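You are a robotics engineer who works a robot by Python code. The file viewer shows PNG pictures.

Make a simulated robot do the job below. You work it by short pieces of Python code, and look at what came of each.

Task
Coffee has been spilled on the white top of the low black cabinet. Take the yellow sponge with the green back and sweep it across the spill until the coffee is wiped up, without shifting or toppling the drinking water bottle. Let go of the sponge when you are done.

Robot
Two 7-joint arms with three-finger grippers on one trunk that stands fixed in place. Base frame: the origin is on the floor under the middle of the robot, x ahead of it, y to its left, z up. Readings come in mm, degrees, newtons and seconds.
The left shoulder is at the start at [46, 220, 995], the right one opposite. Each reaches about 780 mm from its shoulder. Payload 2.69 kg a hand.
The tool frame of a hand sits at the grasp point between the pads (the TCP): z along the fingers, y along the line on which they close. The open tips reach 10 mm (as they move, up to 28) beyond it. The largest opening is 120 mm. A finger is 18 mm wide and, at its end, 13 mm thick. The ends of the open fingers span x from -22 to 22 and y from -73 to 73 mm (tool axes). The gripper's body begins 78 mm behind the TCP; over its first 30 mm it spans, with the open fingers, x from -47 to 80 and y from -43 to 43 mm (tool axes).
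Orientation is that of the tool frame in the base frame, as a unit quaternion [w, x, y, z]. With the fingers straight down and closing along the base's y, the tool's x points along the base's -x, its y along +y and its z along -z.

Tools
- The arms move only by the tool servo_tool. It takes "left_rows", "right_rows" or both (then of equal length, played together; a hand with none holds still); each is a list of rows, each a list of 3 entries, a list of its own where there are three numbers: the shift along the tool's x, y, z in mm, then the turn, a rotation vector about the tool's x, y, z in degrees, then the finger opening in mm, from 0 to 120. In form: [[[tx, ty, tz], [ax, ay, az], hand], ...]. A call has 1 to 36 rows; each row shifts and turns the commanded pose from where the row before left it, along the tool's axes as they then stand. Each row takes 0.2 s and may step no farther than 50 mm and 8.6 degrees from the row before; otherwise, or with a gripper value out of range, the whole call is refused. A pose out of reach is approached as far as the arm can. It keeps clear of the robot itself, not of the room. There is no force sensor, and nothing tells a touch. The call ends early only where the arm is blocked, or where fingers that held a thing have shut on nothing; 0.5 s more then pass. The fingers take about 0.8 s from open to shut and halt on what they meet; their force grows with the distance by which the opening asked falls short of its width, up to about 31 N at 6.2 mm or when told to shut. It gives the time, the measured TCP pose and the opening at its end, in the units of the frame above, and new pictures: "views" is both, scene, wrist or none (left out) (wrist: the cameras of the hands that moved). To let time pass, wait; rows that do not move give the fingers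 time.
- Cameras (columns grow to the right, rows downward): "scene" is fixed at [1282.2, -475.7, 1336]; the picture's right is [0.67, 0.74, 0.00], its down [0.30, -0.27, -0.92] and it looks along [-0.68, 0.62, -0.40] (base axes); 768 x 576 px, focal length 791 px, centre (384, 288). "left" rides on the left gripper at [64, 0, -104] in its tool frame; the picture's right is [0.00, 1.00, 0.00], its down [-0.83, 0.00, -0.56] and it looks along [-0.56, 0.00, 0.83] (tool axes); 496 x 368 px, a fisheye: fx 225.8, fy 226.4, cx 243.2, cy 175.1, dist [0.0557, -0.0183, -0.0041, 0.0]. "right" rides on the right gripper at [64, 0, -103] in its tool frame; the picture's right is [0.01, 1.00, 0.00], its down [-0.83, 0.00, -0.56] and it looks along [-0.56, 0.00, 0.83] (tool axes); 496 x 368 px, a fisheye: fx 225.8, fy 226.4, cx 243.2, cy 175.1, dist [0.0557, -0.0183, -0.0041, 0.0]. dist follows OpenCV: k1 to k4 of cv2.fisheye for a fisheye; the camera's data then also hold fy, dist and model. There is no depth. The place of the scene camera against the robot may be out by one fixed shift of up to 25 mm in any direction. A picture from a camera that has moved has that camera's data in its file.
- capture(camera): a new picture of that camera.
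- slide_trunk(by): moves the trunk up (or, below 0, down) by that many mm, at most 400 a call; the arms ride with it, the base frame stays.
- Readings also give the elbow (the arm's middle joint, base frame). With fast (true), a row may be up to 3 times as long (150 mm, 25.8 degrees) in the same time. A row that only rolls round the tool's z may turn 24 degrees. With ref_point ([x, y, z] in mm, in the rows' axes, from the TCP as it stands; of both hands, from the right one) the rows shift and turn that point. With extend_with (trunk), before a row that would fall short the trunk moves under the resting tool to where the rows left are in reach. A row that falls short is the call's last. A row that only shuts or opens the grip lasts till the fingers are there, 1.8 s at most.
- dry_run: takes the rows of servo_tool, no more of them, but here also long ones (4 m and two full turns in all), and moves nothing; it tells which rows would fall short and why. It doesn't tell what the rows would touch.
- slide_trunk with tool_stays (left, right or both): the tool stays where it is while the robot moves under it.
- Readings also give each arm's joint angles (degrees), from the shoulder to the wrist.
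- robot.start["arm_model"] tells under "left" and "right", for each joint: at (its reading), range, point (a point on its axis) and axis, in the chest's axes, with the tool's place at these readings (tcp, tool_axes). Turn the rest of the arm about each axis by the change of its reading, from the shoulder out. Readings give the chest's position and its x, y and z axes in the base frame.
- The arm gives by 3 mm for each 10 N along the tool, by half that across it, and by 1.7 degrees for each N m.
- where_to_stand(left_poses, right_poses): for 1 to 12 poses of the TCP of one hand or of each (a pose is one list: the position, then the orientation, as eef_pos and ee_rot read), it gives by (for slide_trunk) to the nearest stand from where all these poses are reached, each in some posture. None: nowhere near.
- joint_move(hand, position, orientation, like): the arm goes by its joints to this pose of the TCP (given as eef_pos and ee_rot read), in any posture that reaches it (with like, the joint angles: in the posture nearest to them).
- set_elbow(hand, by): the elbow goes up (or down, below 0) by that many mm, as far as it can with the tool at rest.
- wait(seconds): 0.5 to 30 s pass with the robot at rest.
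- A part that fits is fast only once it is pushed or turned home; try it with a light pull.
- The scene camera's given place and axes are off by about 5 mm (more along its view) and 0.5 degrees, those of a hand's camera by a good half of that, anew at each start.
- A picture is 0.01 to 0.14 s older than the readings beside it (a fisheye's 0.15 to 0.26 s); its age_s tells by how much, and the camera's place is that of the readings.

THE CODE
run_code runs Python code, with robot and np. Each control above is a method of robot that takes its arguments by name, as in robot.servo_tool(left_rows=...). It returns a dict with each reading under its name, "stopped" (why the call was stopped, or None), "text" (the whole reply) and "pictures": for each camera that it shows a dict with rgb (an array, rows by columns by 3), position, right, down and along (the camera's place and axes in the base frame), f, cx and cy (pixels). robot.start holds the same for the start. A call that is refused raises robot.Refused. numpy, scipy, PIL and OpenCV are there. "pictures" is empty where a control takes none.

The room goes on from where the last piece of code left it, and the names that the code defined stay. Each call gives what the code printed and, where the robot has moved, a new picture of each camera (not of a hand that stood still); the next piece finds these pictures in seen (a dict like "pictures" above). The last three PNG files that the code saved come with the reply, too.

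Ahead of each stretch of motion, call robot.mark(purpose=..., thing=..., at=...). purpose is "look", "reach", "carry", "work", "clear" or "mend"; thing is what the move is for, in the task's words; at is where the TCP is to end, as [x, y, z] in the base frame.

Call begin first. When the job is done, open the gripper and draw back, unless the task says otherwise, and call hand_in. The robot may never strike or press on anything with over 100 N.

Request:
begin()

```text
The code runs in /workdir/runs/start0.
t: 0.0
left_eef_pos: [387.8, 329.8, 1127.7]
left_ee_rot: [0.001, 0.0, 1.0, 0.0]
left_finger_gap: 119.9
left_joint angles: [169.6, -16.6, -71.1, 64.1, 41.3, -112.5, -48.4]
left_elbow: [215.4, 160.5, 1227.6]
right_eef_pos: [343.0, -30.2, 1072.4]
right_ee_rot: [0.002, 0.0, 1.0, 0.001]
right_finger_gap: 119.7
right_joint angles: [169.6, 13.4, 74.6, 82.0, -37.0, -98.3, 65.0]
right_elbow: [213.4, -263.1, 1232.8]
trunk travel left (down, up): [-364.0, 74.0]
chest position: [28.2, -0.4, 1002.6]
chest axes: [[0.9145, 0.0004, -0.4046], [-0.0004, 1.0, 0.0], [0.4046, 0.0002, 0.9145]]
at 0 s; pictures: scene, right, left
```

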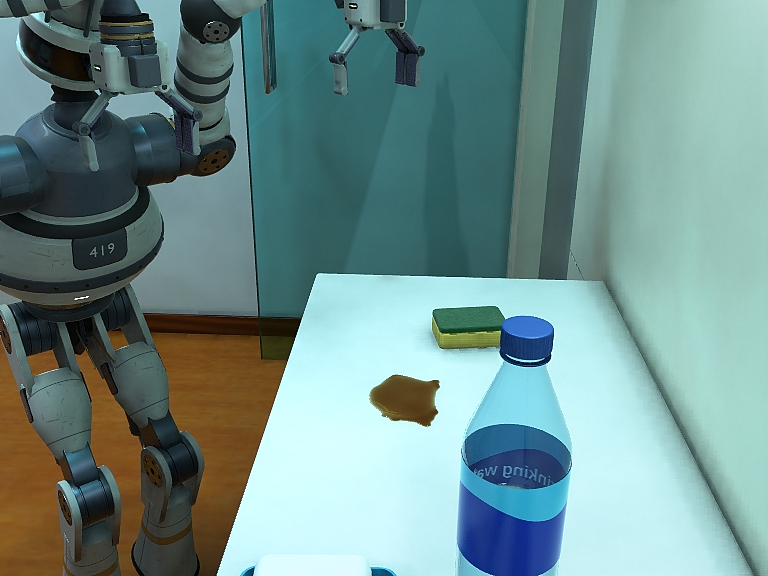

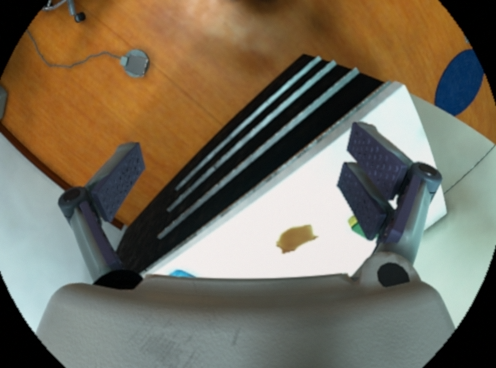

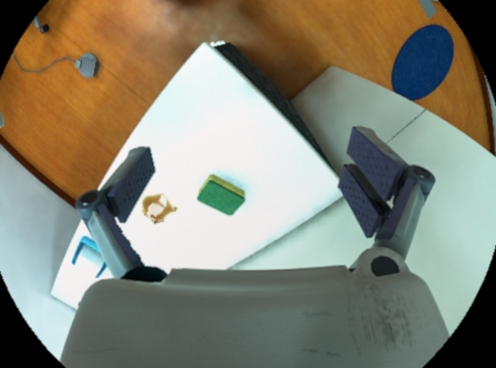

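```python
import cv2, json
from PIL import Image
S=robot.start
print(S.keys())
for k,v in S['pictures'].items():
    print(k,{a:(b if a!='rgb' else b.shape) for a,b in v.items()})
    im=Image.fromarray(v['rgb']); s=2 if k=='scene' else 3
    im.resize((im.width*s,im.height*s),Image.LANCZOS).save(f'{k}0.png')
print(S['arm_model'])
print(S['text'])
```

```text
dict_keys(['stopped', 'text', 't', 'left_eef_pos', 'left_ee_rot', 'left_finger_gap', 'left_joint angles', 'left_elbow', 'right_eef_pos', 'right_ee_rot', 'right_finger_gap', 'right_joint angles', 'right_elbow', 'trunk travel left (down, up)', 'chest position', 'chest axes', 'pictures', 'arm_model'])
scene {'position': array([1282.2, -475.7, 1336. ]), 'right': array([0.6716, 0.7409, 0.    ]), 'down': array([ 0.2954, -0.2678, -0.9171]), 'along': array([-0.6794,  0.6159, -0.3987]), 'f': 791.3, 'cx': 384.0, 'cy': 288.0, 'age_s': 0.078, 'rgb': (576, 768, 3)}
right {'position': array([ 276.9,  -30.2, 1174.3]), 'right': array([-0.005 ,  1.    ,  0.0024]), 'down': array([0.8295, 0.0028, 0.5586]), 'along': array([ 0.5586,  0.0047, -0.8295]), 'f': 225.8, 'cx': 243.2, 'cy': 175.1, 'fy': 226.4, 'dist': array([ 0.0557, -0.0183, -0.0041,  0.    ]), 'model': 'fisheye', 'age_s': 0.229, 'rgb': (368, 496, 3)}
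left {'position': array([ 323.7,  330.1, 1232.1]), 'right': array([0.0042, 1.    , 0.0015]), 'down': array([ 0.8297, -0.0043,  0.5582]), 'along': array([ 0.5582, -0.0011, -0.8297]), 'f': 225.8, 'cx': 243.2, 'cy': 175.1, 'fy': 226.4, 'dist': array([ 0.0557, -0.0183, -0.0041,  0.    ]), 'model': 'fisheye', 'age_s': 0.205, 'rgb': (368, 496, 3)}
{'left': {'at': [169.6, -16.61, -71.08, 64.09, 41.29, -112.45, -48.35], 'range': [[-66.0, 170.0], [-23.0, 147.0], [-147.0, 147.0], [2.0, 144.0], [-164.0, 164.0], [-115.0, 115.0], [-172.0, 172.0]], 'point': [[20.0, 154.2, 0.0], [20.0, 220.2, 0.0], [35.1, 195.2, 82.3], [80.8, 162.6, 280.3], [115.6, 203.5, 353.2], [189.9, 329.7, 462.6], [212.2, 329.8, 412.3]], 'axis': [[0.0, -1.0, 0.0], [-0.9836, 0.0, 0.1806], [-0.1731, 0.2858, -0.9425], [-0.9137, 0.3108, 0.262], [-0.4065, -0.6904, -0.5984], [0.6832, -0.6646, 0.3027], [-0.4055, -0.0004, 0.9141]], 'slides': [False, False, False, False, False, False, False], 'tcp': [279.3, 329.8, 261.2], 'tool_axes': [[-0.9141, 0.0, -0.4055], [-0.0001, 1.0, 0.0004], [0.4055, 0.0004, -0.9141]]}, 'right': {'at': [169.6, 13.42, 74.64, 81.96, -36.97, -98.35, 64.96], 'range': [[-66.0, 170.0], [-23.0, 147.0], [-147.0, 147.0], [2.0, 144.0], [-164.0, 164.0], [-115.0, 115.0], [-172.0, 172.0]], 'point': [[20.0, -154.2, 0.0], [20.0, -220.2, 0.0], [35.3, -240.5, 83.6], [79.7, -261.2, 283.5], [111.2, -194.4, 335.8], [170.1, -30.5, 391.4], [192.5, -30.4, 341.2]], 'axis': [[0.0, -1.0, 0.0], [0.9836, 0.0, -0.1806], [0.1756, -0.2321, 0.9567], [-0.9373, 0.2577, 0.2346], [0.3226, 0.8963, 0.3044], [0.8282, -0.423, 0.3677], [0.4067, 0.0019, -0.9136]], 'slides': [False, False, False, False, False, False, False], 'tcp': [259.7, -30.1, 190.1], 'tool_axes': [[-0.9136, -0.0003, -0.4067], [-0.001, 1.0, 0.0016], [0.4067, 0.0019, -0.9136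]]}}
t: 0.0
left_eef_pos: [387.8, 329.8, 1127.7]
left_ee_rot: [0.001, 0.0, 1.0, 0.0]
left_finger_gap: 119.9
left_joint angles: [169.6, -16.6, -71.1, 64.1, 41.3, -112.5, -48.4]
left_elbow: [215.4, 160.5, 1227.6]
right_eef_pos: [343.0, -30.2, 1072.4]
right_ee_rot: [0.002, 0.0, 1.0, 0.001]
right_finger_gap: 119.7
right_joint angles: [169.6, 13.4, 74.6, 82.0, -37.0, -98.3, 65.0]
right_elbow: [213.4, -263.1, 1232.8]
trunk travel left (down, up): [-364.0, 74.0]
chest position: [28.2, -0.4, 1002.6]
chest axes: [[0.9145, 0.0004, -0.4046], [-0.0004, 1.0, 0.0], [0.4046, 0.0002, 0.9145]]
at 0 s; pictures: scene0.png, right0.png, left0.png
```

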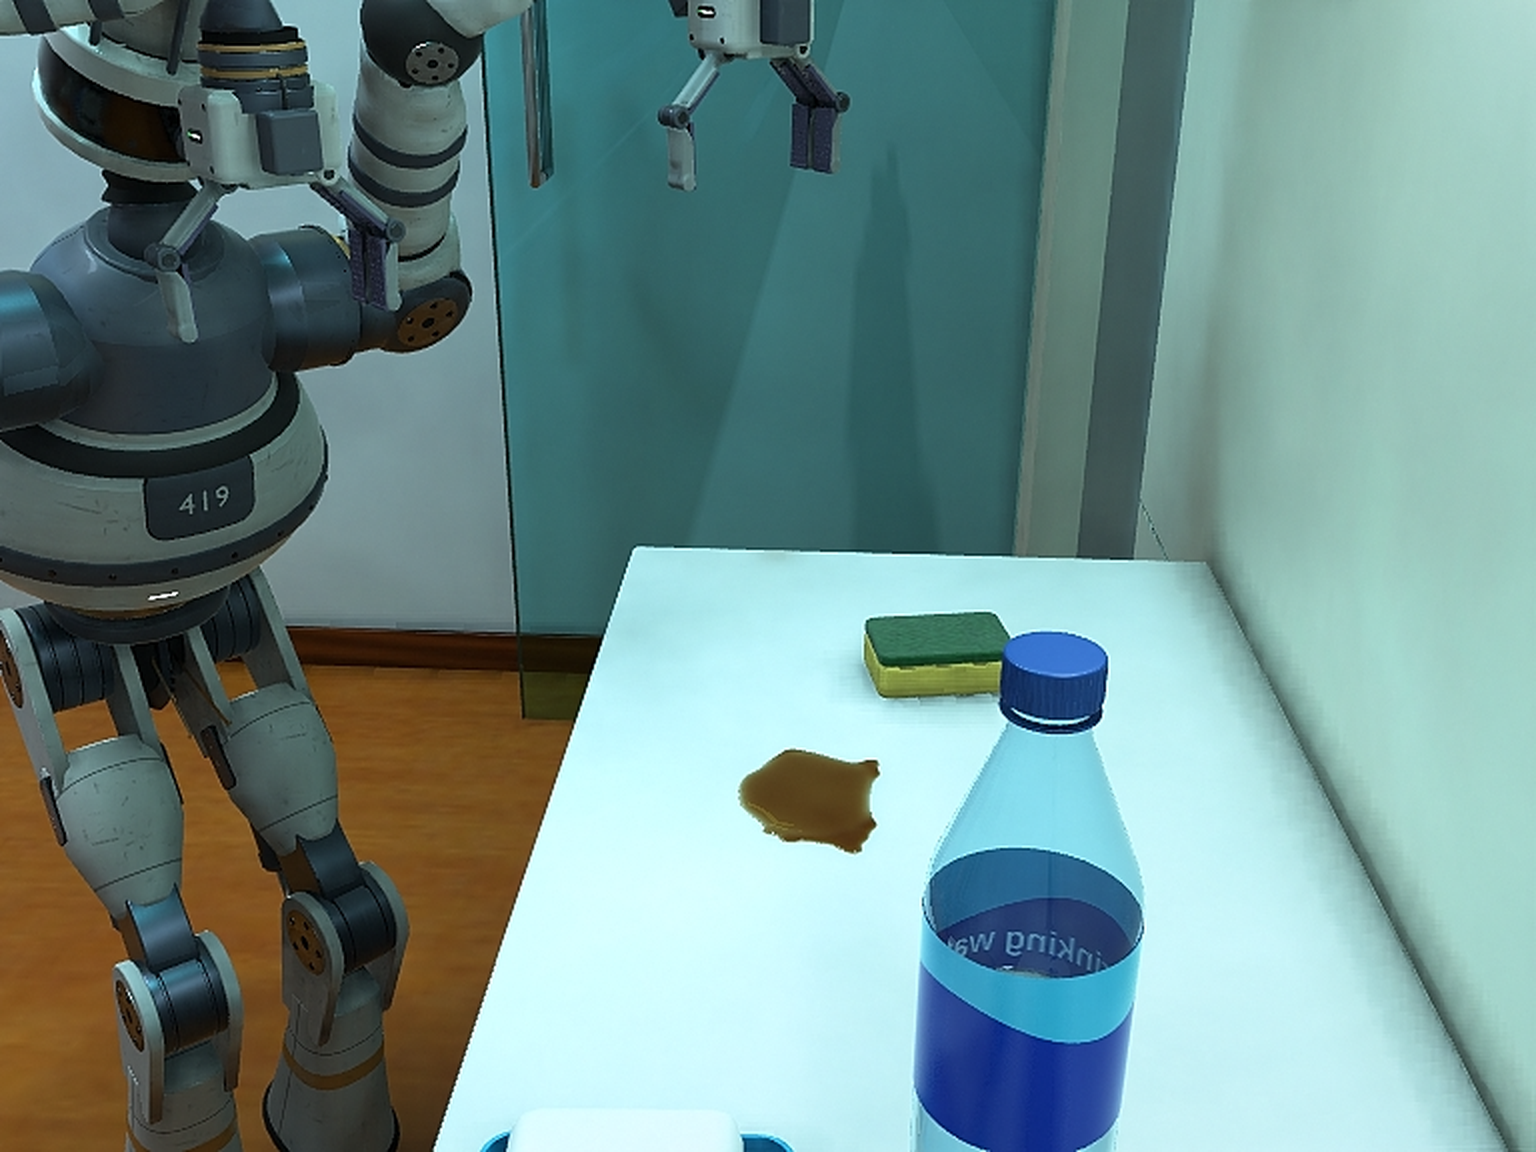

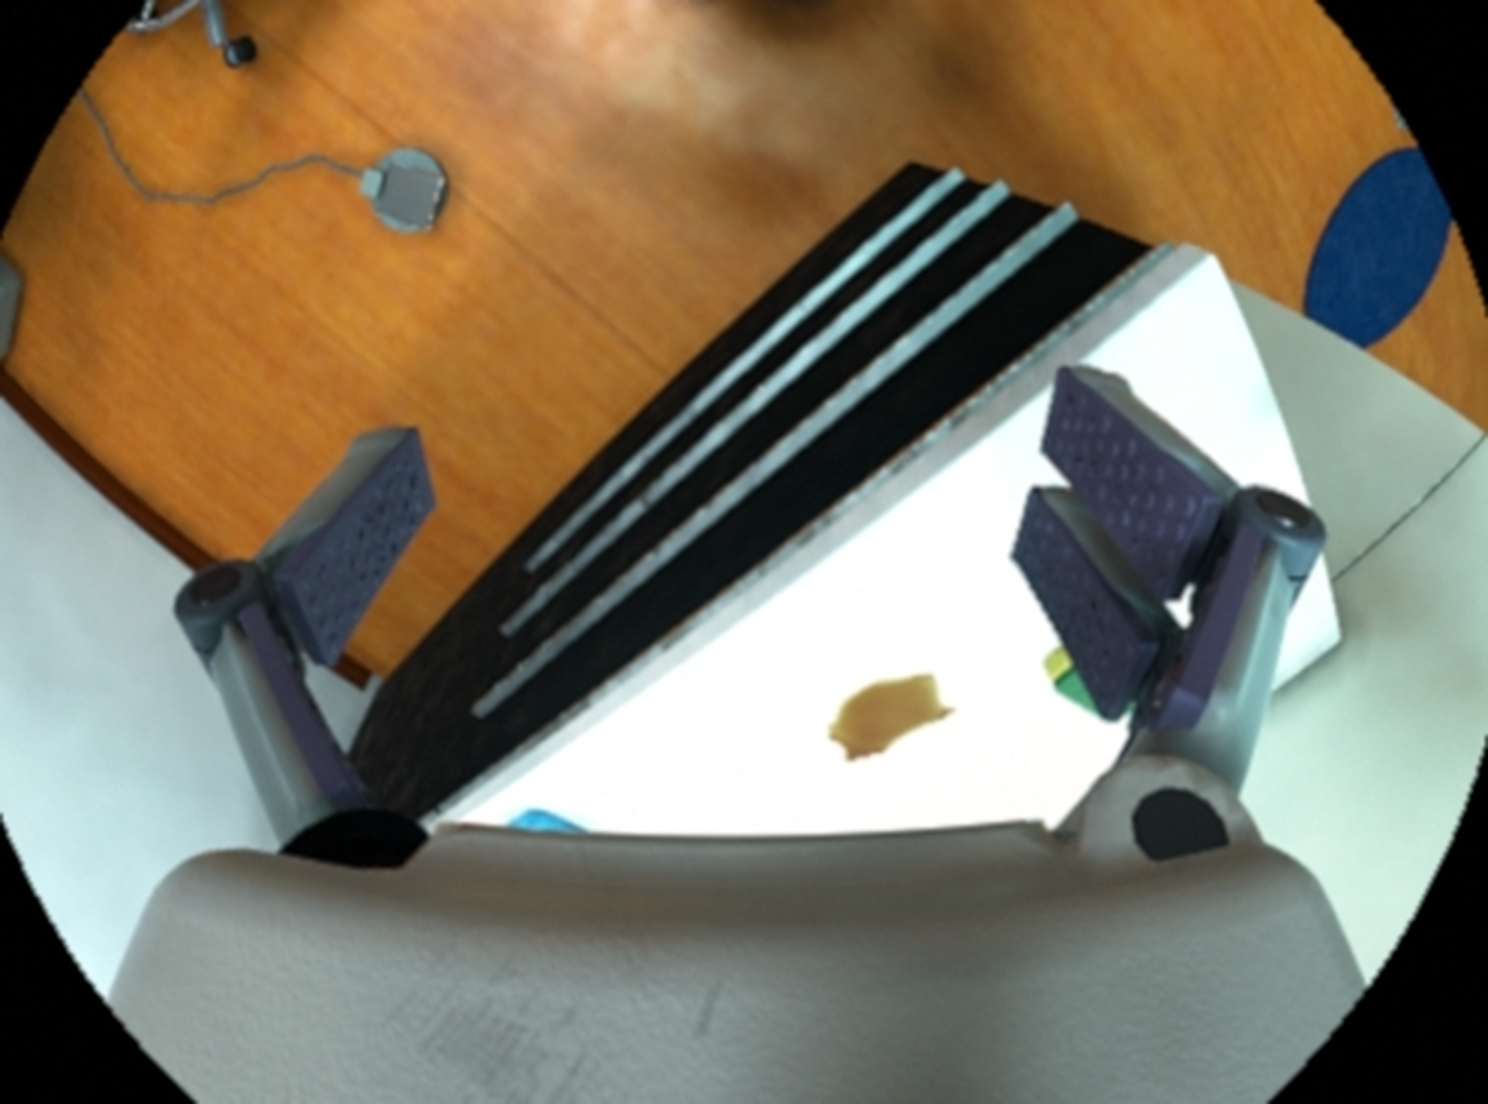

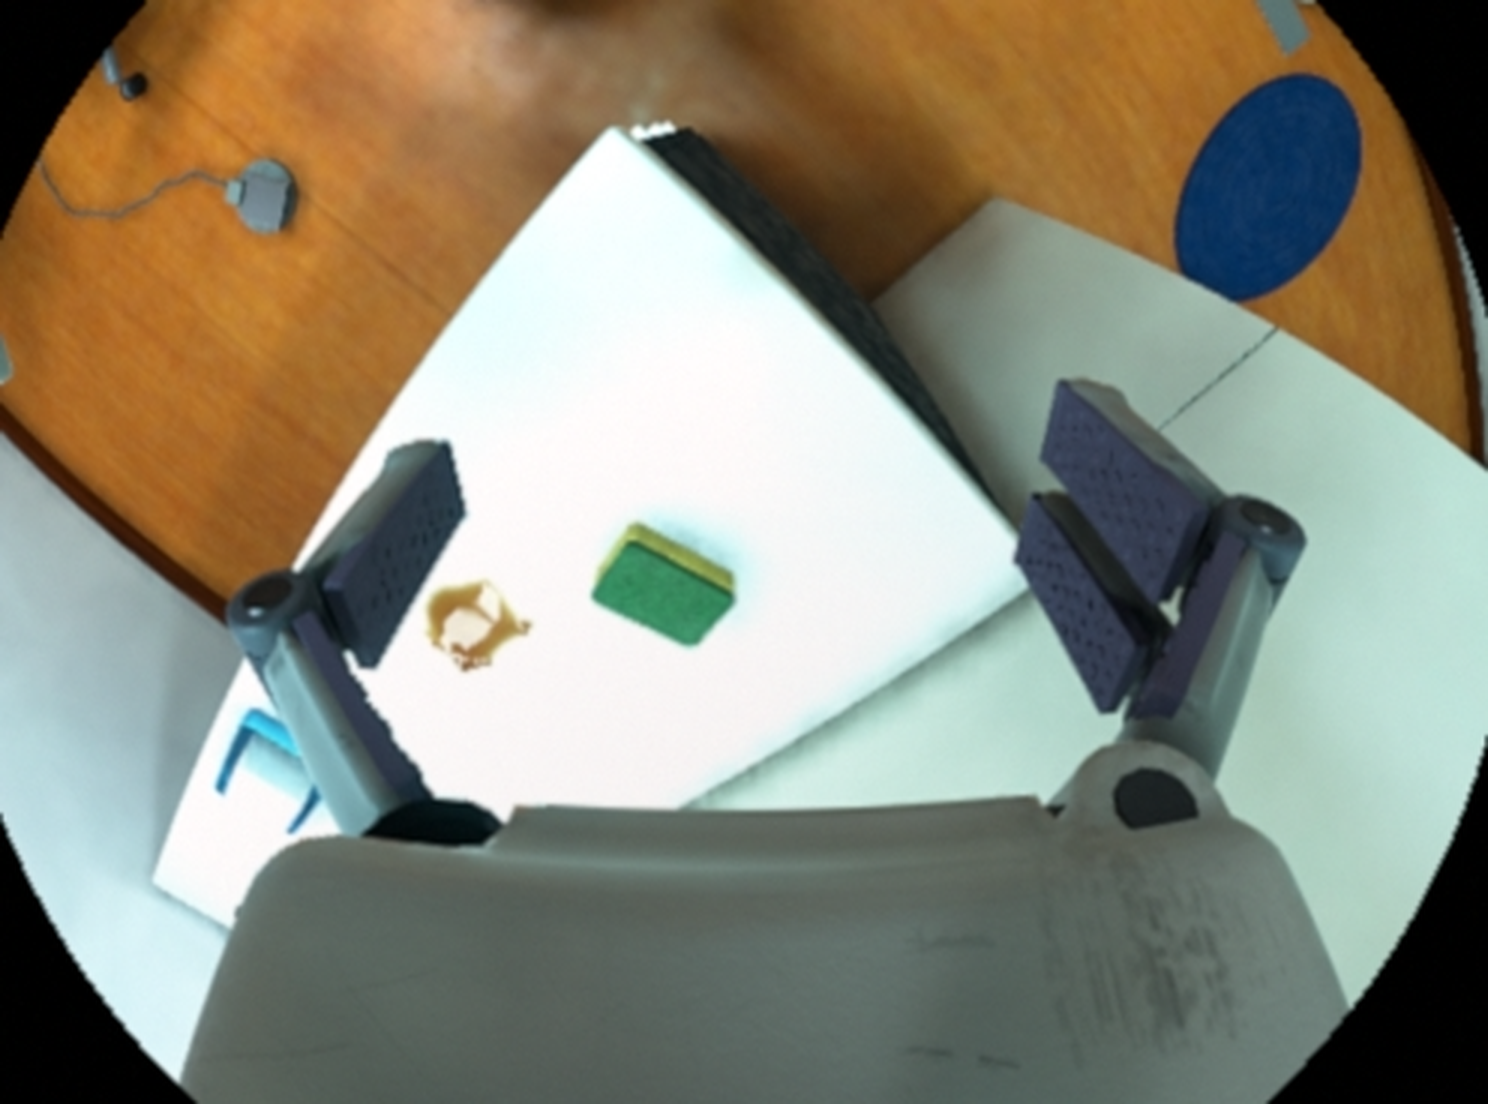

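```python
from scipy.spatial.transform import Rotation as Rot
def ray(p,u,v):
    if p.get('model')=='fisheye':
        x=(u-p['cx'])/p['f']; y=(v-p['cy'])/p['fy']; td=np.hypot(x,y); k=p['dist']; t=td
        for _ in range(30):
            t=t-(t*(1+k[0]*t**2+k[1]*t**4+k[2]*t**6+k[3]*t**8)-td)/(1+3*k[0]*t**2+5*k[1]*t**4+7*k[2]*t**6)
        s=np.sin(t)/max(td,1e-9); d=np.array([x*s,y*s,np.cos(t)])
    else:
        d=np.array([(u-p['cx'])/p['f'],(v-p['cy'])/p['f'],1.])
    d=d[0]*p['right']+d[1]*p['down']+d[2]*p['along']
    return np.array(p['position'],float),d/np.linalg.norm(d)
def proj(p,X):
    d=np.array(X,float)-p['position']; x,y,z=d@p['right'],d@p['down'],d@p['along']
    if p.get('model')=='fisheye':
        r=np.hypot(x,y); t=np.arctan2(r,z); k=p['dist']; td=t*(1+k[0]*t**2+k[1]*t**4+k[2]*t**6)
        return np.stack([p['cx']+p['f']*td*x/r,p['cy']+p['fy']*td*y/r],-1)
    return np.stack([p['cx']+p['f']*x/z,p['cy']+p['f']*y/z],-1)
def tri(*rs):
    A=np.zeros((3,3));b=np.zeros(3)
    for o,d in rs:
        M=np.eye(3)-np.outer(d,d);A+=M;b+=M@o
    X=np.linalg.solve(A,b)
    return X.round(1),[round(float(np.linalg.norm(np.cross(X-o,d))),1) for o,d in rs]
def onz(p,u,v,z):
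    o,d=ray(p,u,v); return o+d*(z-o[2])/d[2]
def crop(p,u0,v0,u1,v1,s,name,step=10):
    im=p['rgb'][v0:v1,u0:u1]
    im=cv2.resize(im,None,fx=s,fy=s,interpolation=cv2.INTER_CUBIC).copy()
    for u in range((u0//step+1)*step,u1,step):
        x=int((u-u0+.5)*s); cv2.line(im,(x,0),(x,8),(255,0,0),1); cv2.putText(im,str(u),(x-12,20),0,.35,(255,0,0),1)
    for v in range((v0//step+1)*step,v1,step):
        y=int((v-v0+.5)*s); cv2.line(im,(0,y),(8,y),(255,0,0),1); cv2.putText(im,str(v),(10,y+4),0,.35,(255,0,0),1)
    Image.fromarray(im).save(name)
P0=S['pictures']; sc,L,R=P0['scene'],P0['left'],P0['right']
f3=lambda u,v:((u+.5)/3-.5,(v+.5)/3-.5)
f2=lambda u,v:((u+.5)/2-.5,(v+.5)/2-.5)
print('corner near',tri(ray(sc,*f2(635,547)),ray(L,*f3(615,128)),ray(R,*f3(1212,256))), tri(ray(L,*f3(615,128)),ray(R,*f3(1212,256))))
print('corner wall',tri(ray(sc,*f2(1207,563)),ray(R,*f3(1340,638))))
print('spill tip',tri(ray(sc,*f2(877,762)),ray(L,*f3(529,627)),ray(R,*f3(954,710))),tri(ray(L,*f3(529,627)),ray(R,*f3(954,710))))
crop(sc,355,290,535,440,7,'a.png');crop(L,130,160,260,235,10,'b.png');crop(R,265,200,385,265,10,'c.png')
```

```text
corner near (array([321.6, 256.2, 831.7]), [10.0, 12.0, 8.2]) (array([326. , 263.4, 809.5]), [2.0, 2.0])
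corner wall (array([644.9, 578.9, 828.5]), [6.3, 6.3])
spill tip (array([689.1, 157.8, 829.8]), [3.9, 6.7, 5.6]) (array([702.9, 158.6, 816.9]), [1.6, 1.6])
at 0 s; pictures: a.png, b.png, c.png
```

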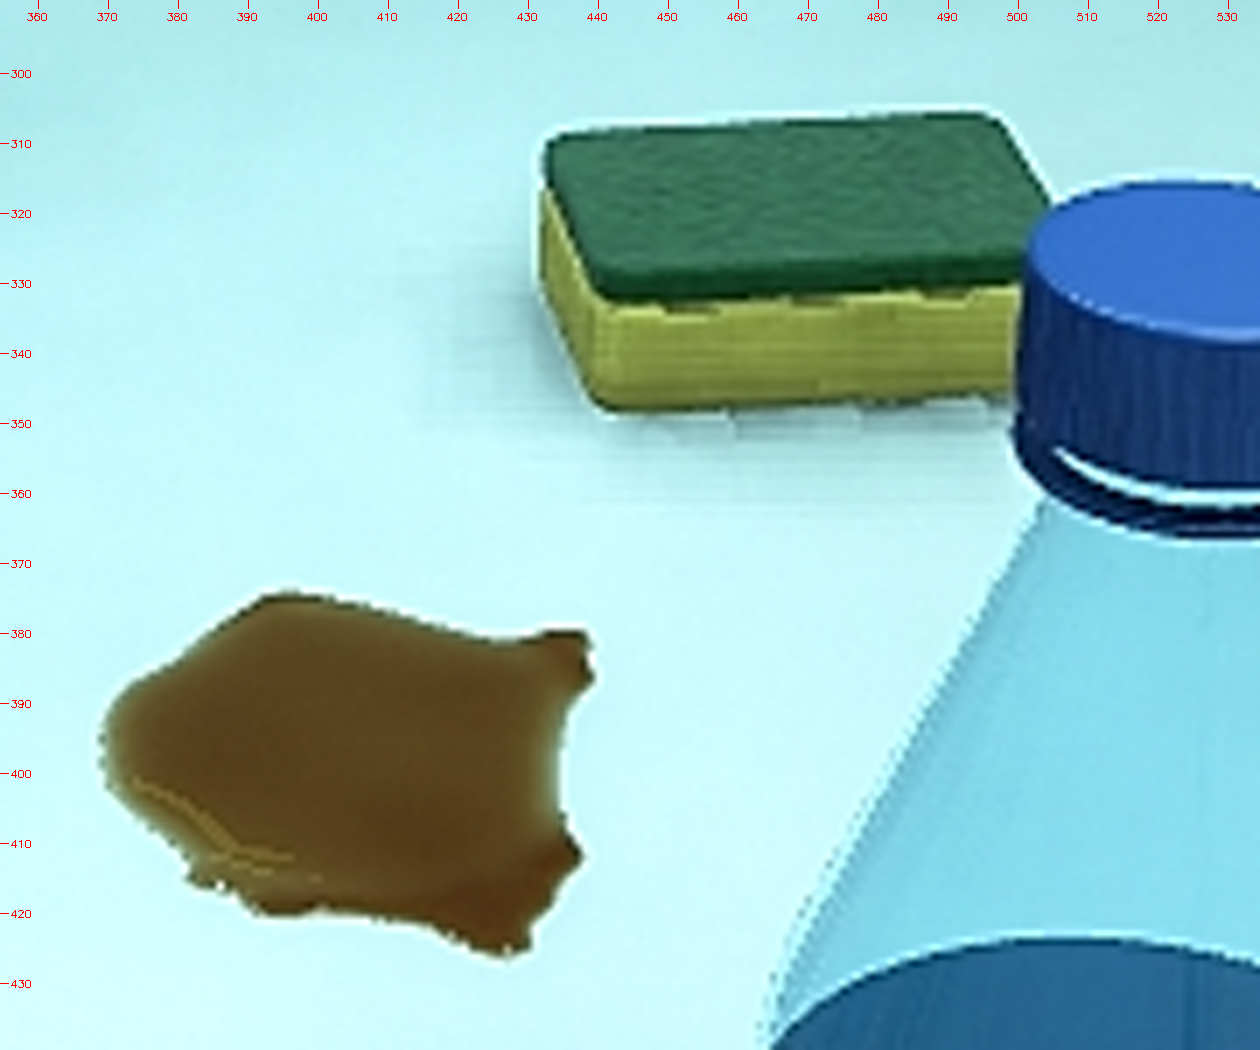

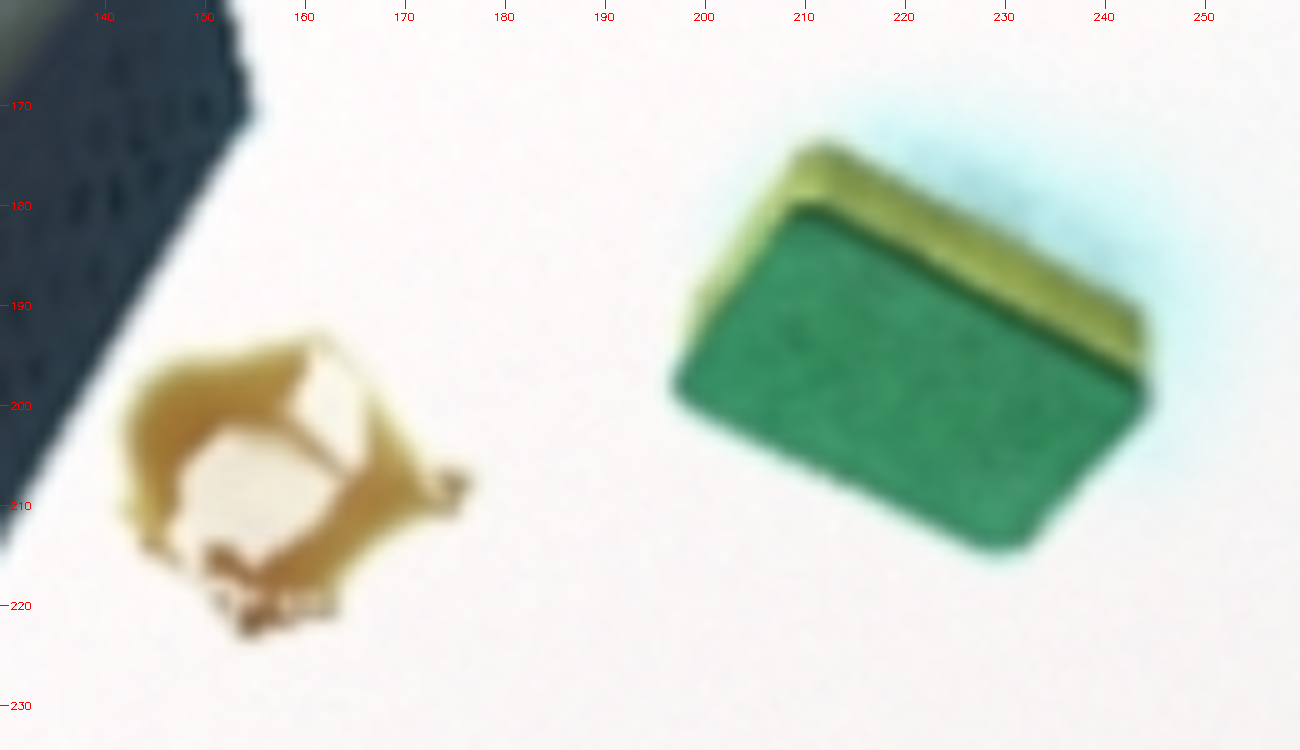

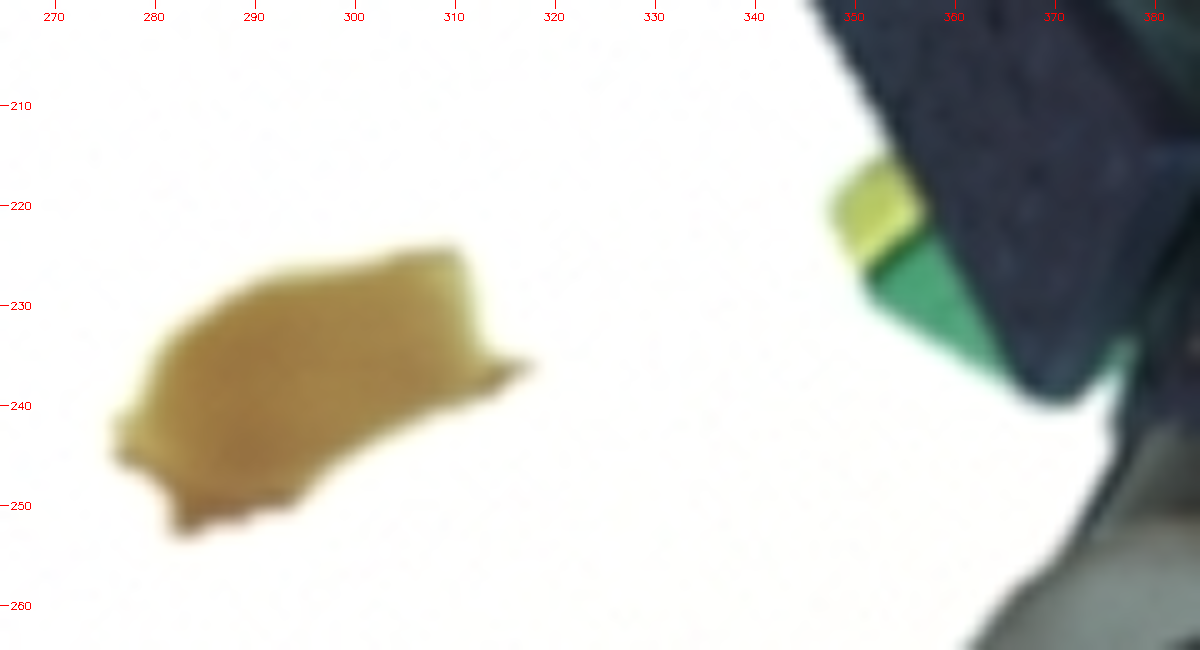

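```python
def Rq(q): return Rot.from_quat([q[1],q[2],q[3],q[0]]).as_matrix()
def overlay(p,pts,u0,v0,u1,v1,s,name):
    crop(p,u0,v0,u1,v1,s,name); im=np.array(Image.open(name))
    for X in pts:
        u,v=proj(p,X); cv2.circle(im,(int((u-u0+.5)*s),int((v-v0+.5)*s)),3,(255,0,0),-1)
    Image.fromarray(im).save(name)
tips=[(-9,-60,10),(9,-60,10),(-9,-73,10),(9,-73,10),(-22,60,10),(22,60,10),(-22,73,10),(22,73,10)]
for h,box in (('left',(320,20,440,110)),('right',(60,90,220,190))):
    T=np.array(S[h+'_eef_pos']);Rm=Rq(S[h+'_ee_rot'])
    pts=[T+Rm@np.array(t) for t in tips]
    print([proj(sc,p).round(1) for p in pts])
    overlay(sc,pts,*box,9,h+'.png')
crop(sc,300,260,620,300,4,'c.png')
```

```text
[array([354.8, 108.1]), array([346.9, 106.3]), array([348. , 109.2]), array([340. , 107.5]), array([420.1,  99.2]), array([400.4,  95.5]), array([426.1,  98.2]), array([406.4,  94.6])]
[array([109.8, 185.3]), array([103.5, 182.4]), array([ 99.7, 187.3]), array([ 93.5, 184.3]), array([200.9, 170. ]), array([184.2, 163.8]), array([209.6, 168.3]), array([192.8, 162.2])]
at 0 s; pictures: left.png, right.png, c.png
```

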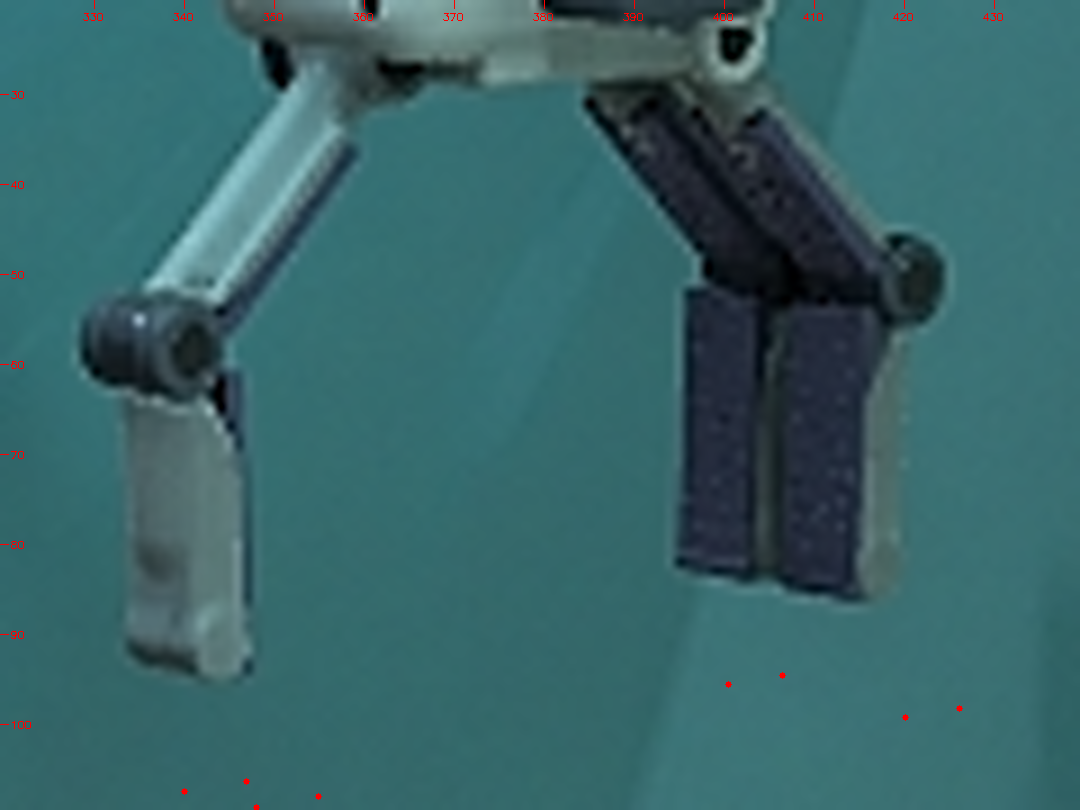

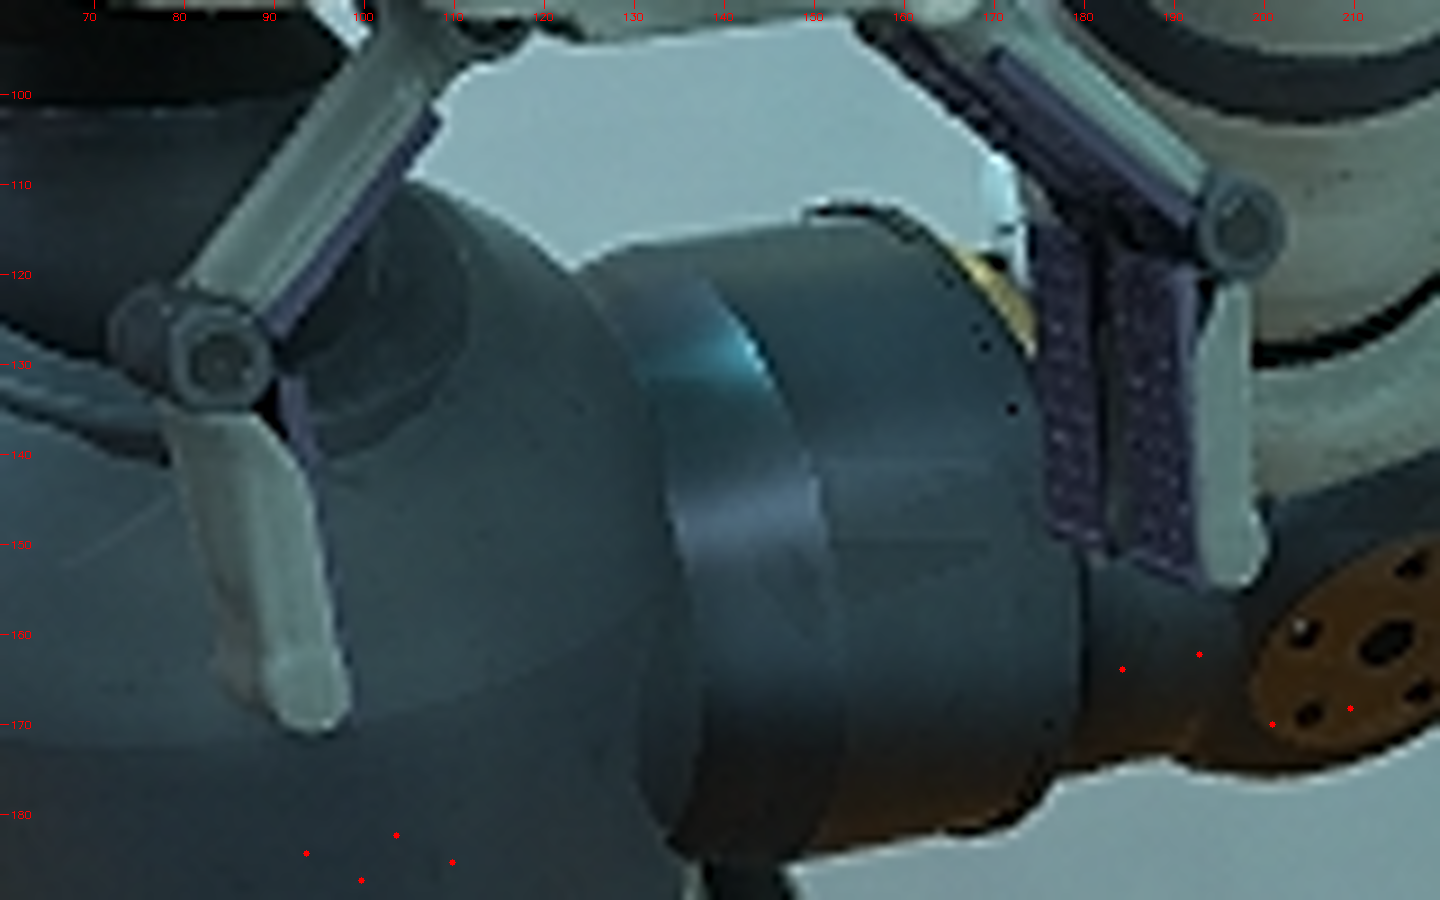

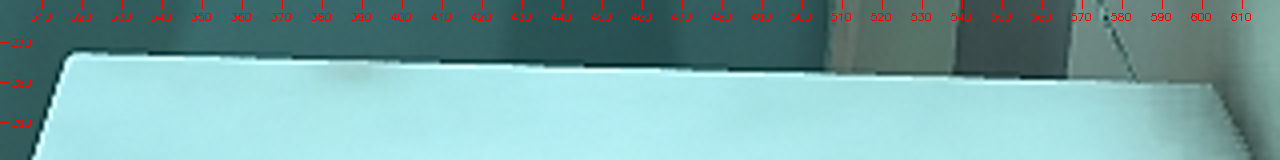

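```python
from scipy.optimize import least_squares
def adj(p,d):
    q=dict(p);Rm=Rot.from_rotvec(np.radians(d[3:6])).as_matrix()
    q['position']=p['position']+d[:3]
    for k in('right','down','along'): q[k]=Rm@p[k]
    return q
known=[]
for h,obs in(('left',[((-22,60,10),(414.7,86.3)),((22,60,10),(394.7,82.7)),((-9,-60,10),(347.7,94.5))]),('right',[((-22,60,10),(193,154.5)),((22,60,10),(176.3,149)),((-9,-60,10),(99.8,170))])):
    for t,uv in obs: known.append((np.array(S[h+'_eef_pos'])+Rq(S[h+'_ee_rot'])@np.array(t),uv))
F={'A':(1,dict(s=(317,272.5),l=(204.7,42.3),r=(403.7,85))),
'B':(1,dict(s=(602.5,280.3),r=(446.3,212.3))),
't1':(1,dict(s=(438,380),l=(176,207.5),r=(317.5,236))),
't2':(1,dict(s=(395,374.5),l=(161,192.8),r=(310,224.3))),
't3':(1,dict(s=(427.5,426),l=(154.5,223),r=(282.5,253))),
't4':(1,dict(s=(437.5,411.5),l=(163,221),r=(294,250))),
'b1':(1,dict(s=(440,348),l=(199,190),r=(347.5,221))),
'g1':(2,dict(s=(440,328),l=(197,198.5),r=(351,228.5))),
'g2':(2,dict(s=(433,309.5),l=(209.5,181))),
'g3':(2,dict(s=(497,305.8),l=(244.5,200)))}
names=list(F)
def res(x):
    c=dict(s=adj(sc,x[:6]),l=adj(L,x[6:12]),r=adj(R,x[12:18]))
    r=list(x[:3]/15)+list(x[3:6]/.4)+list(x[6:9]/2.5)+list(x[9:12]/.25)+list(x[12:15]/2.5)+list(x[15:18]/.25)
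    for X,uv in known: r+=list((proj(c['s'],X)-uv)/1.2)
    for i,n in enumerate(names):
        X=[x[20+2*i],x[21+2*i],x[17+F[n][0]]]
        for k,uv in F[n][1].items(): r+=list((proj(c[k],X)-uv)/(1. if k=='s' else .7))
    return np.array(r)
x0=np.r_[np.zeros(18),815,845,np.concatenate([onz(sc,*F[n][1]['s'],830)[:2] for n in names])]
o=least_squares(res,x0);x=o.x
cov=np.linalg.inv(o.jac.T@o.jac)
print(x[:18].round(2),x[18:20],np.sqrt(np.diag(cov))[18:20],o.cost)
for i,n in enumerate(names):print(n,x[20+2*i:22+2*i].round(1))
print(o.fun.round(1))
dS,dL,dR=x[:6],x[6:12],x[12:18];zT,zG=x[18:20]
sc2,L2,R2=adj(sc,dS),adj(L,dL),adj(R,dR)
# top-down views
def topdown(p,z,x0,x1,y0,y1,s=2):
    xs=np.arange(x1,x0,-1/s);ys=np.arange(y1,y0,-1/s)
    Y,X=np.meshgrid(ys,xs);uv=proj(p,np.stack([X,Y,np.full_like(X,z)],-1)).astype(np.float32)
    im=cv2.remap(p['rgb'],uv[...,0],uv[...,1],cv2.INTER_CUBIC)
    for gx in range(int(np.ceil(x0/50))*50,x1,50):
        r=int((x1-gx)*s);cv2.line(im,(0,r),(im.shape[1],r),(255,120,120),1);cv2.putText(im,f'x{gx}',(2,r-2),0,.4,(255,0,0),1)
    for gy in range(int(np.ceil(y0/50))*50,y1,50):
        c=int((y1-gy)*s);cv2.line(im,(c,0),(c,im.shape[0]),(255,120,120),1);cv2.putText(im,f'y{gy}',(c+2,12),0,.4,(255,0,0),1)
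    return im
Image.fromarray(topdown(sc2,zT,250,1250,-400,650,1)).save('a.png')
Image.fromarray(np.hstack([topdown(p,zT,540,800,20,360,2) for p in(sc2,L2)])).save('b.png')
Image.fromarray(np.hstack([topdown(p,zG,540,720,190,360,4) for p in(sc2,L2)])).save('c.png')
```

```text
[  5.69   5.43 -13.45   0.02  -0.4   -0.03  -2.22  -2.5    2.05  -0.22
   0.04   0.05   0.52   1.13  -0.35   0.13   0.07  -0.14] [818.81694634 849.45431128] [1.77642603 1.72898837] 14.318312586231281
A [324.3 259.4]
B [653.2 587.1]
t1 [698.7 157.3]
t2 [652.7 127.3]
t3 [761.4  77.2]
t4 [749.3 106.3]
b1 [643.3 221.3]
g1 [642.1 220.6]
g2 [594.6 254.7]
g3 [646.9 329.1]
[ 0.4  0.4 -0.9  0.  -1.  -0.1 -0.9 -1.   0.8 -0.9  0.2  0.2  0.2  0.5
 -0.1  0.5  0.3 -0.6 -0.5 -0.  -0.2 -0.   0.4 -0.2 -0.4  0.4 -0.3  0.
  0.4 -0.6  0.5  0.4 -0.8 -0.9  0.5  0.7 -0.3 -0.6  0.1  0.7 -0.8  0.3
  1.3 -0.1 -0.3  0.7 -0.5  0.   1.4  0.3 -0.9 -0.3  0.  -0.6 -0.9  0.7
  0.4  0.4  0.2  0.2 -0.6 -0.3  0.4  0.   0.9  0.5 -0.2  0.4 -0.6 -2.1
  0.6  0.  -1.  -0.3  0.5 -0.   0.2 -0.2 -0.2 -0.1 -0.3  0.4  0.4  0.2]
at 0 s; pictures: a.png, b.png, c.png
```

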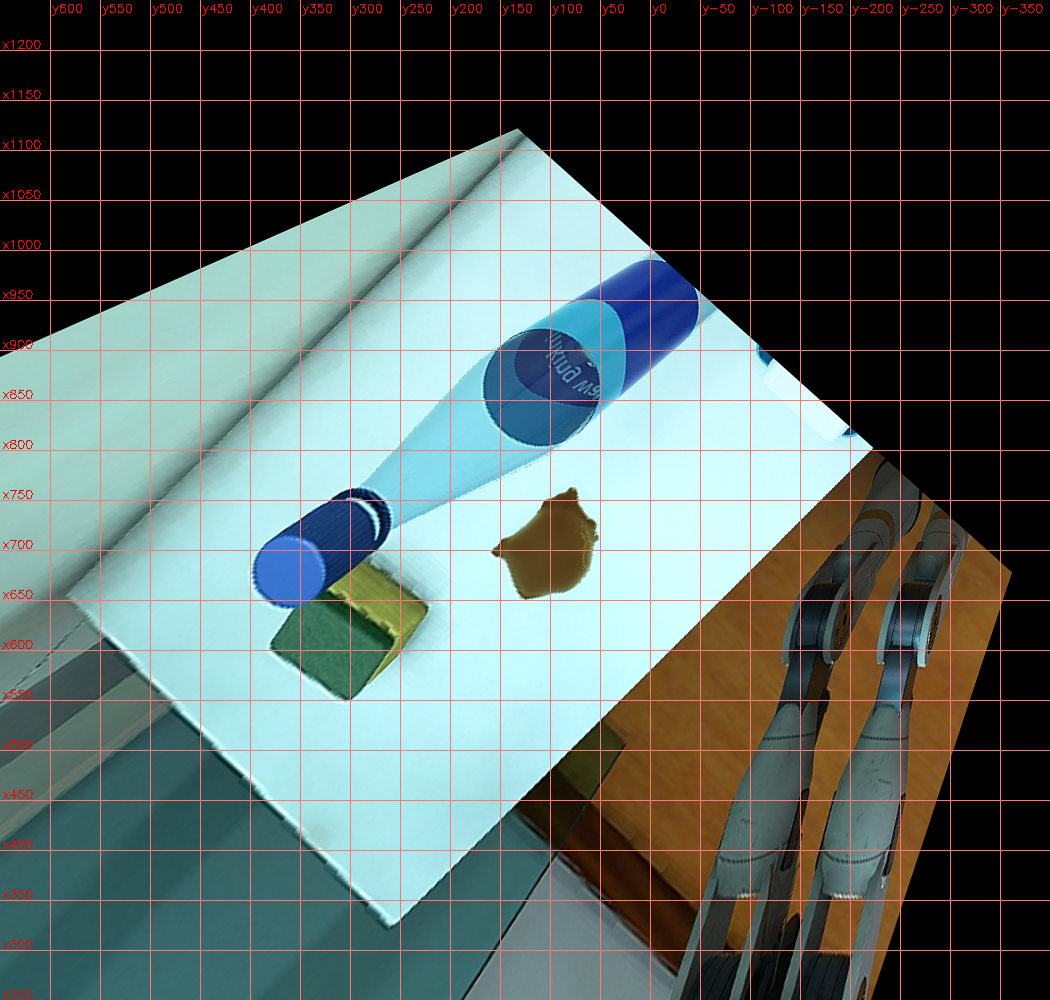

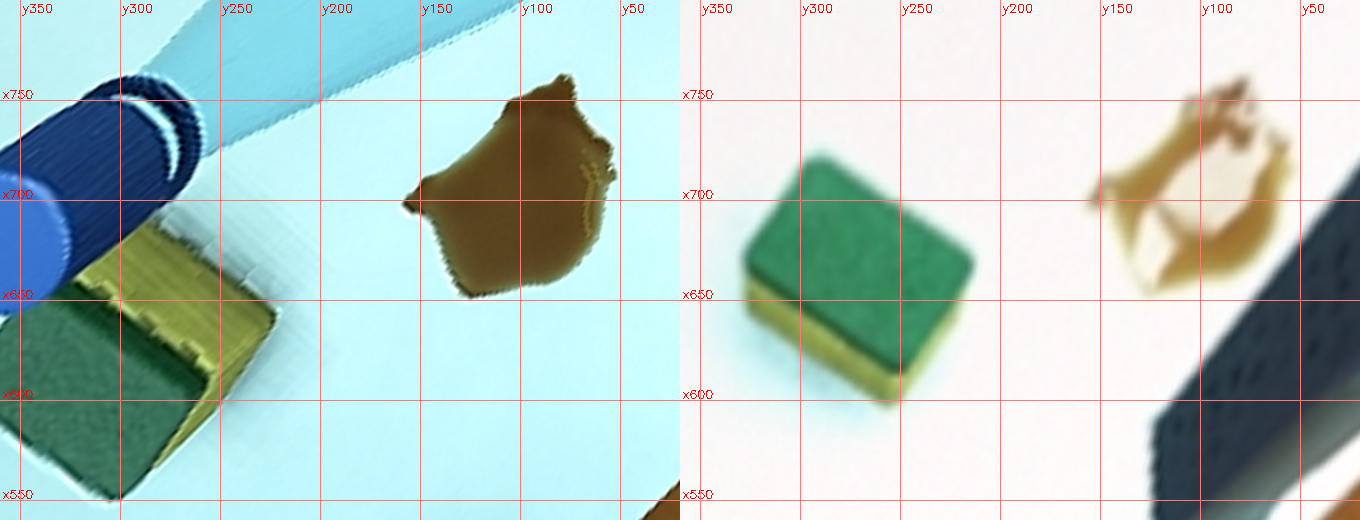

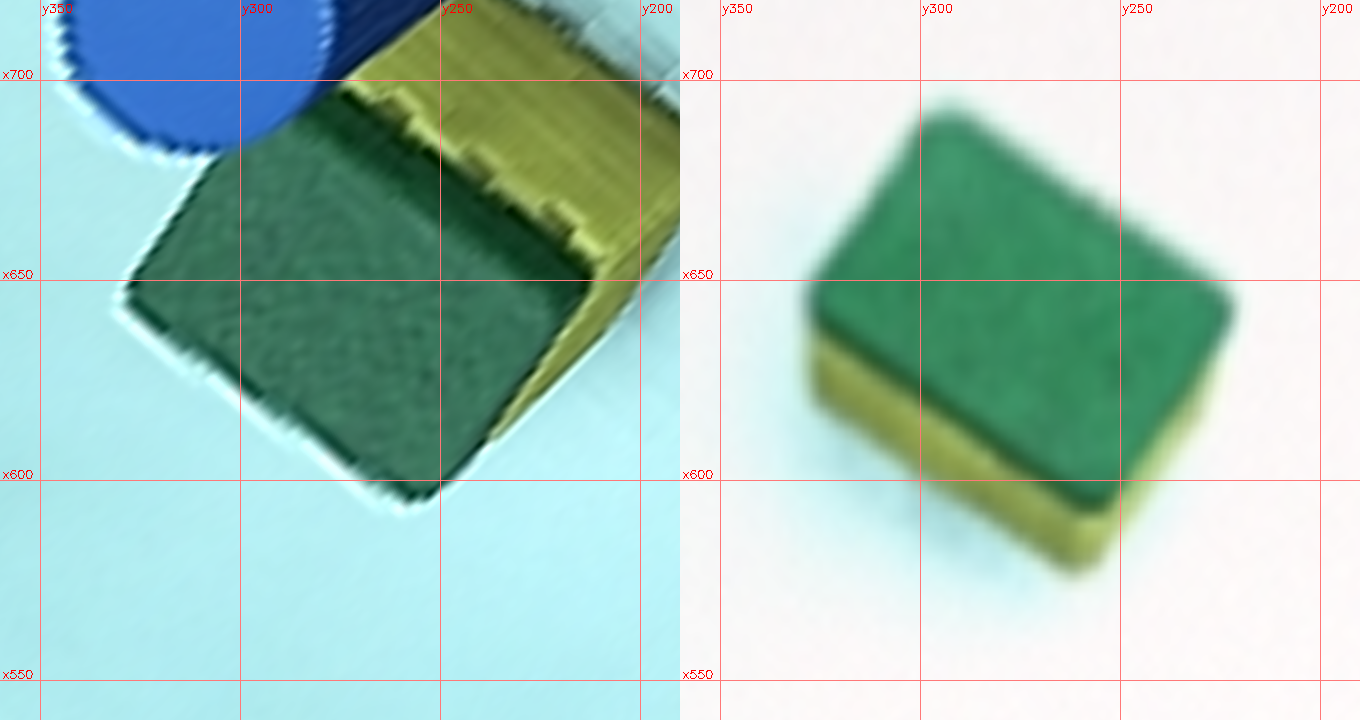

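```python
def Rtool(yaw,tilt):
    # yaw: heading of the fingers' lean; tilt from vertical
    R0=np.diag([-1.,1,-1])
    return Rot.from_euler('z',yaw,degrees=True).as_matrix()@Rot.from_euler('y',-tilt,degrees=True).as_matrix()@R0
def quat(Rm):
    q=Rot.from_matrix(Rm).as_quat();return [float(q[3]),*map(float,q[:3])]
def pose(p,yaw,tilt): return [*map(float,p),*quat(Rtool(yaw,tilt))]
print(Rtool(0,30).round(2))
for tilt in (0,10,20,30,40):
    for nm,ps in (('grasp',[pose((645,274,848),55,tilt)]),('graspL',[pose((645,274,848),-35,tilt)]),('wipe0',[pose((740,170,845),0,tilt),pose((740,30,845),0,tilt)]),('wipe55',[pose((760,100,845),55,tilt)])):
        r=robot.where_to_stand(left_poses=ps)
        print(tilt,nm,r['text'][:300].replace('\n',' | '))
```

```text
[[-0.87  0.    0.5 ]
 [ 0.    1.    0.  ]
 [-0.5   0.   -0.87]]
0 grasp by: None
0 graspL by: None
0 wipe0 by: None
0 wipe55 by: None
10 grasp by: None
10 graspL by: None
10 wipe0 by: None
10 wipe55 by: None
20 grasp by: None
20 graspL by: None
20 wipe0 by: None
20 wipe55 by: None
30 grasp by: None
30 graspL by: 0.0
30 wipe0 by: None
30 wipe55 by: None
40 grasp by: -100.0
40 graspL by: 0.0
40 wipe0 by: None
40 wipe55 by: None
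at 0 s; pictures: scene
```

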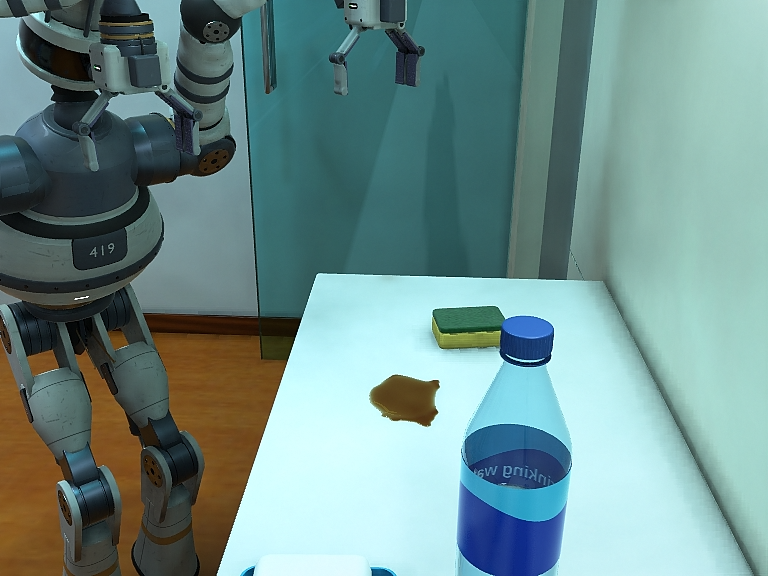

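```python
M=S['arm_model']['left']
def fk(q,chest=None,full=False):
    cp,ca=chest or (S['chest position'],S['chest axes'])
    C=np.array(ca).T
    Rm=np.eye(3);t=np.zeros(3);pts=[]
    for i in range(7):
        a=np.array(M['axis'][i]);p=np.array(M['point'][i]);pts.append(C@(Rm@p+t)+cp)
        Ri=Rot.from_rotvec(a/np.linalg.norm(a)*np.radians(q[i]-M['at'][i])).as_matrix()
        t=Rm@(p-Ri@p)+t;Rm=Rm@Ri
    T=C@(Rm@np.array(M['tcp'])+t)+cp;A=C@Rm@np.array(M['tool_axes']).T
    return (T,A,pts) if full else (T,A)
lo,hi=np.array(M['range']).T
def ik(p,Rm,q0,chest=None,w=.02):
    def f(q):
        T,A=fk(q,chest);return np.r_[T-p,np.degrees(Rot.from_matrix(Rm.T@A).as_rotvec())*3,(q-q0)*w]
    o=least_squares(f,np.clip(q0,lo+.01,hi-.01),bounds=(lo,hi));return o.x,np.linalg.norm(o.fun[:6])
q0=np.array(S['left_joint angles'])
for tilt in (35,40,45,50):
    for nm,p,yaw in(('grasp',(638,264,855),55),('graspL',(636,281,852),-35),('wipeA',(720,190,855),-5),('wipeB',(705,30,855),-15)):
        q,e=ik(np.array(p),Rtool(yaw,tilt),q0)
        print(tilt,nm,q.round(0),round(e,1),fk(q,full=True)[2][3].round(0),robot.where_to_stand(left_poses=[pose(p,yaw,tilt)])['text'])
for tilt in (40,45,50):
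    out=[]
    for r in range(660,750,10):
        a=np.radians(-11);out.append((r,robot.where_to_stand(left_poses=[pose((46+r*np.cos(a),220+r*np.sin(a),855),-11,tilt)])['by']))
    print(tilt,out)
```

```text
35 grasp [139. -23. -36.  54.  14. -50.  57.] 0.1 [ 304.  121. 1092.] by: 0.0
35 graspL [139.  -7. -47.  64.  85. -65. -89.] 0.0 [ 318.  205. 1103.] by: 0.0
35 wipeA [128. -16. -54.  37.  70. -51. -24.] 0.0 [ 327.  160. 1050.] by: None
35 wipeB [127. -23. -38.  22.  47. -51.  -8.] 0.1 [ 319.  122. 1035.] by: None
40 grasp [142. -23. -28.  59.  -1. -45.  67.] 0.1 [ 299.  118. 1101.] by: 0.0
40 graspL [140.  -7. -47.  68.  93. -66. -96.] 0.0 [ 317.  204. 1103.] by: 0.0
40 wipeA [131. -21. -52.  49.  79. -43. -35.] 0.0 [ 319.  138. 1062.] by: 0.0
40 wipeB [137. -23. -16.  41.  33. -34. -13.] 0.0 [ 307.  113. 1075.] by: None
45 grasp [143. -23. -23.  62. -16. -42.  79.] 0.1 [ 296.  116. 1106.] by: -100.0
45 graspL [ 139.   -8.  -48.   72.  100.  -67. -102.] 0.0 [ 318.  202. 1101.] by: -100.0
45 wipeA [134. -23. -48.  57.  88. -37. -47.] 0.0 [ 313.  126. 1070.] by: -100.0
45 wipeB [141. -23. -11.  51.  37. -23. -20.] 0.0 [ 300.  111. 1092.] by: -100.0
50 grasp [144. -23. -18.  65. -30. -41.  91.] 0.1 [ 295.  114. 1107.] by: -100.0
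50 graspL [ 138.   -8.  -49.   75.  108.  -70. -108.] 0.0 [ 320.  202. 1097.] by: -100.0
50 wipeA [137. -23. -41.  64.  98. -30. -62.] 0.0 [ 308.  123. 1081.] by: -100.0
50 wipeB [143. -23.  -8.  58.  51. -14. -35.] 0.0 [ 295.  110. 1102.] by: -100.0
40 [(660, 0.0), (670, 0.0), (680, None), (690, None), (700, None), (710, None), (720, None), (730, None), (740, None)]
45 [(660, -100.0), (670, -100.0), (680, -100.0), (690, -100.0), (700, None), (710, None), (720, None), (730, None), (740, None)]
50 [(660, -100.0), (670, -100.0), (680, -100.0), (690, -100.0), (700, -100.0), (710, -100.0), (720, None), (730, None), (740, None)]
at 0 s; pictures: scene
```

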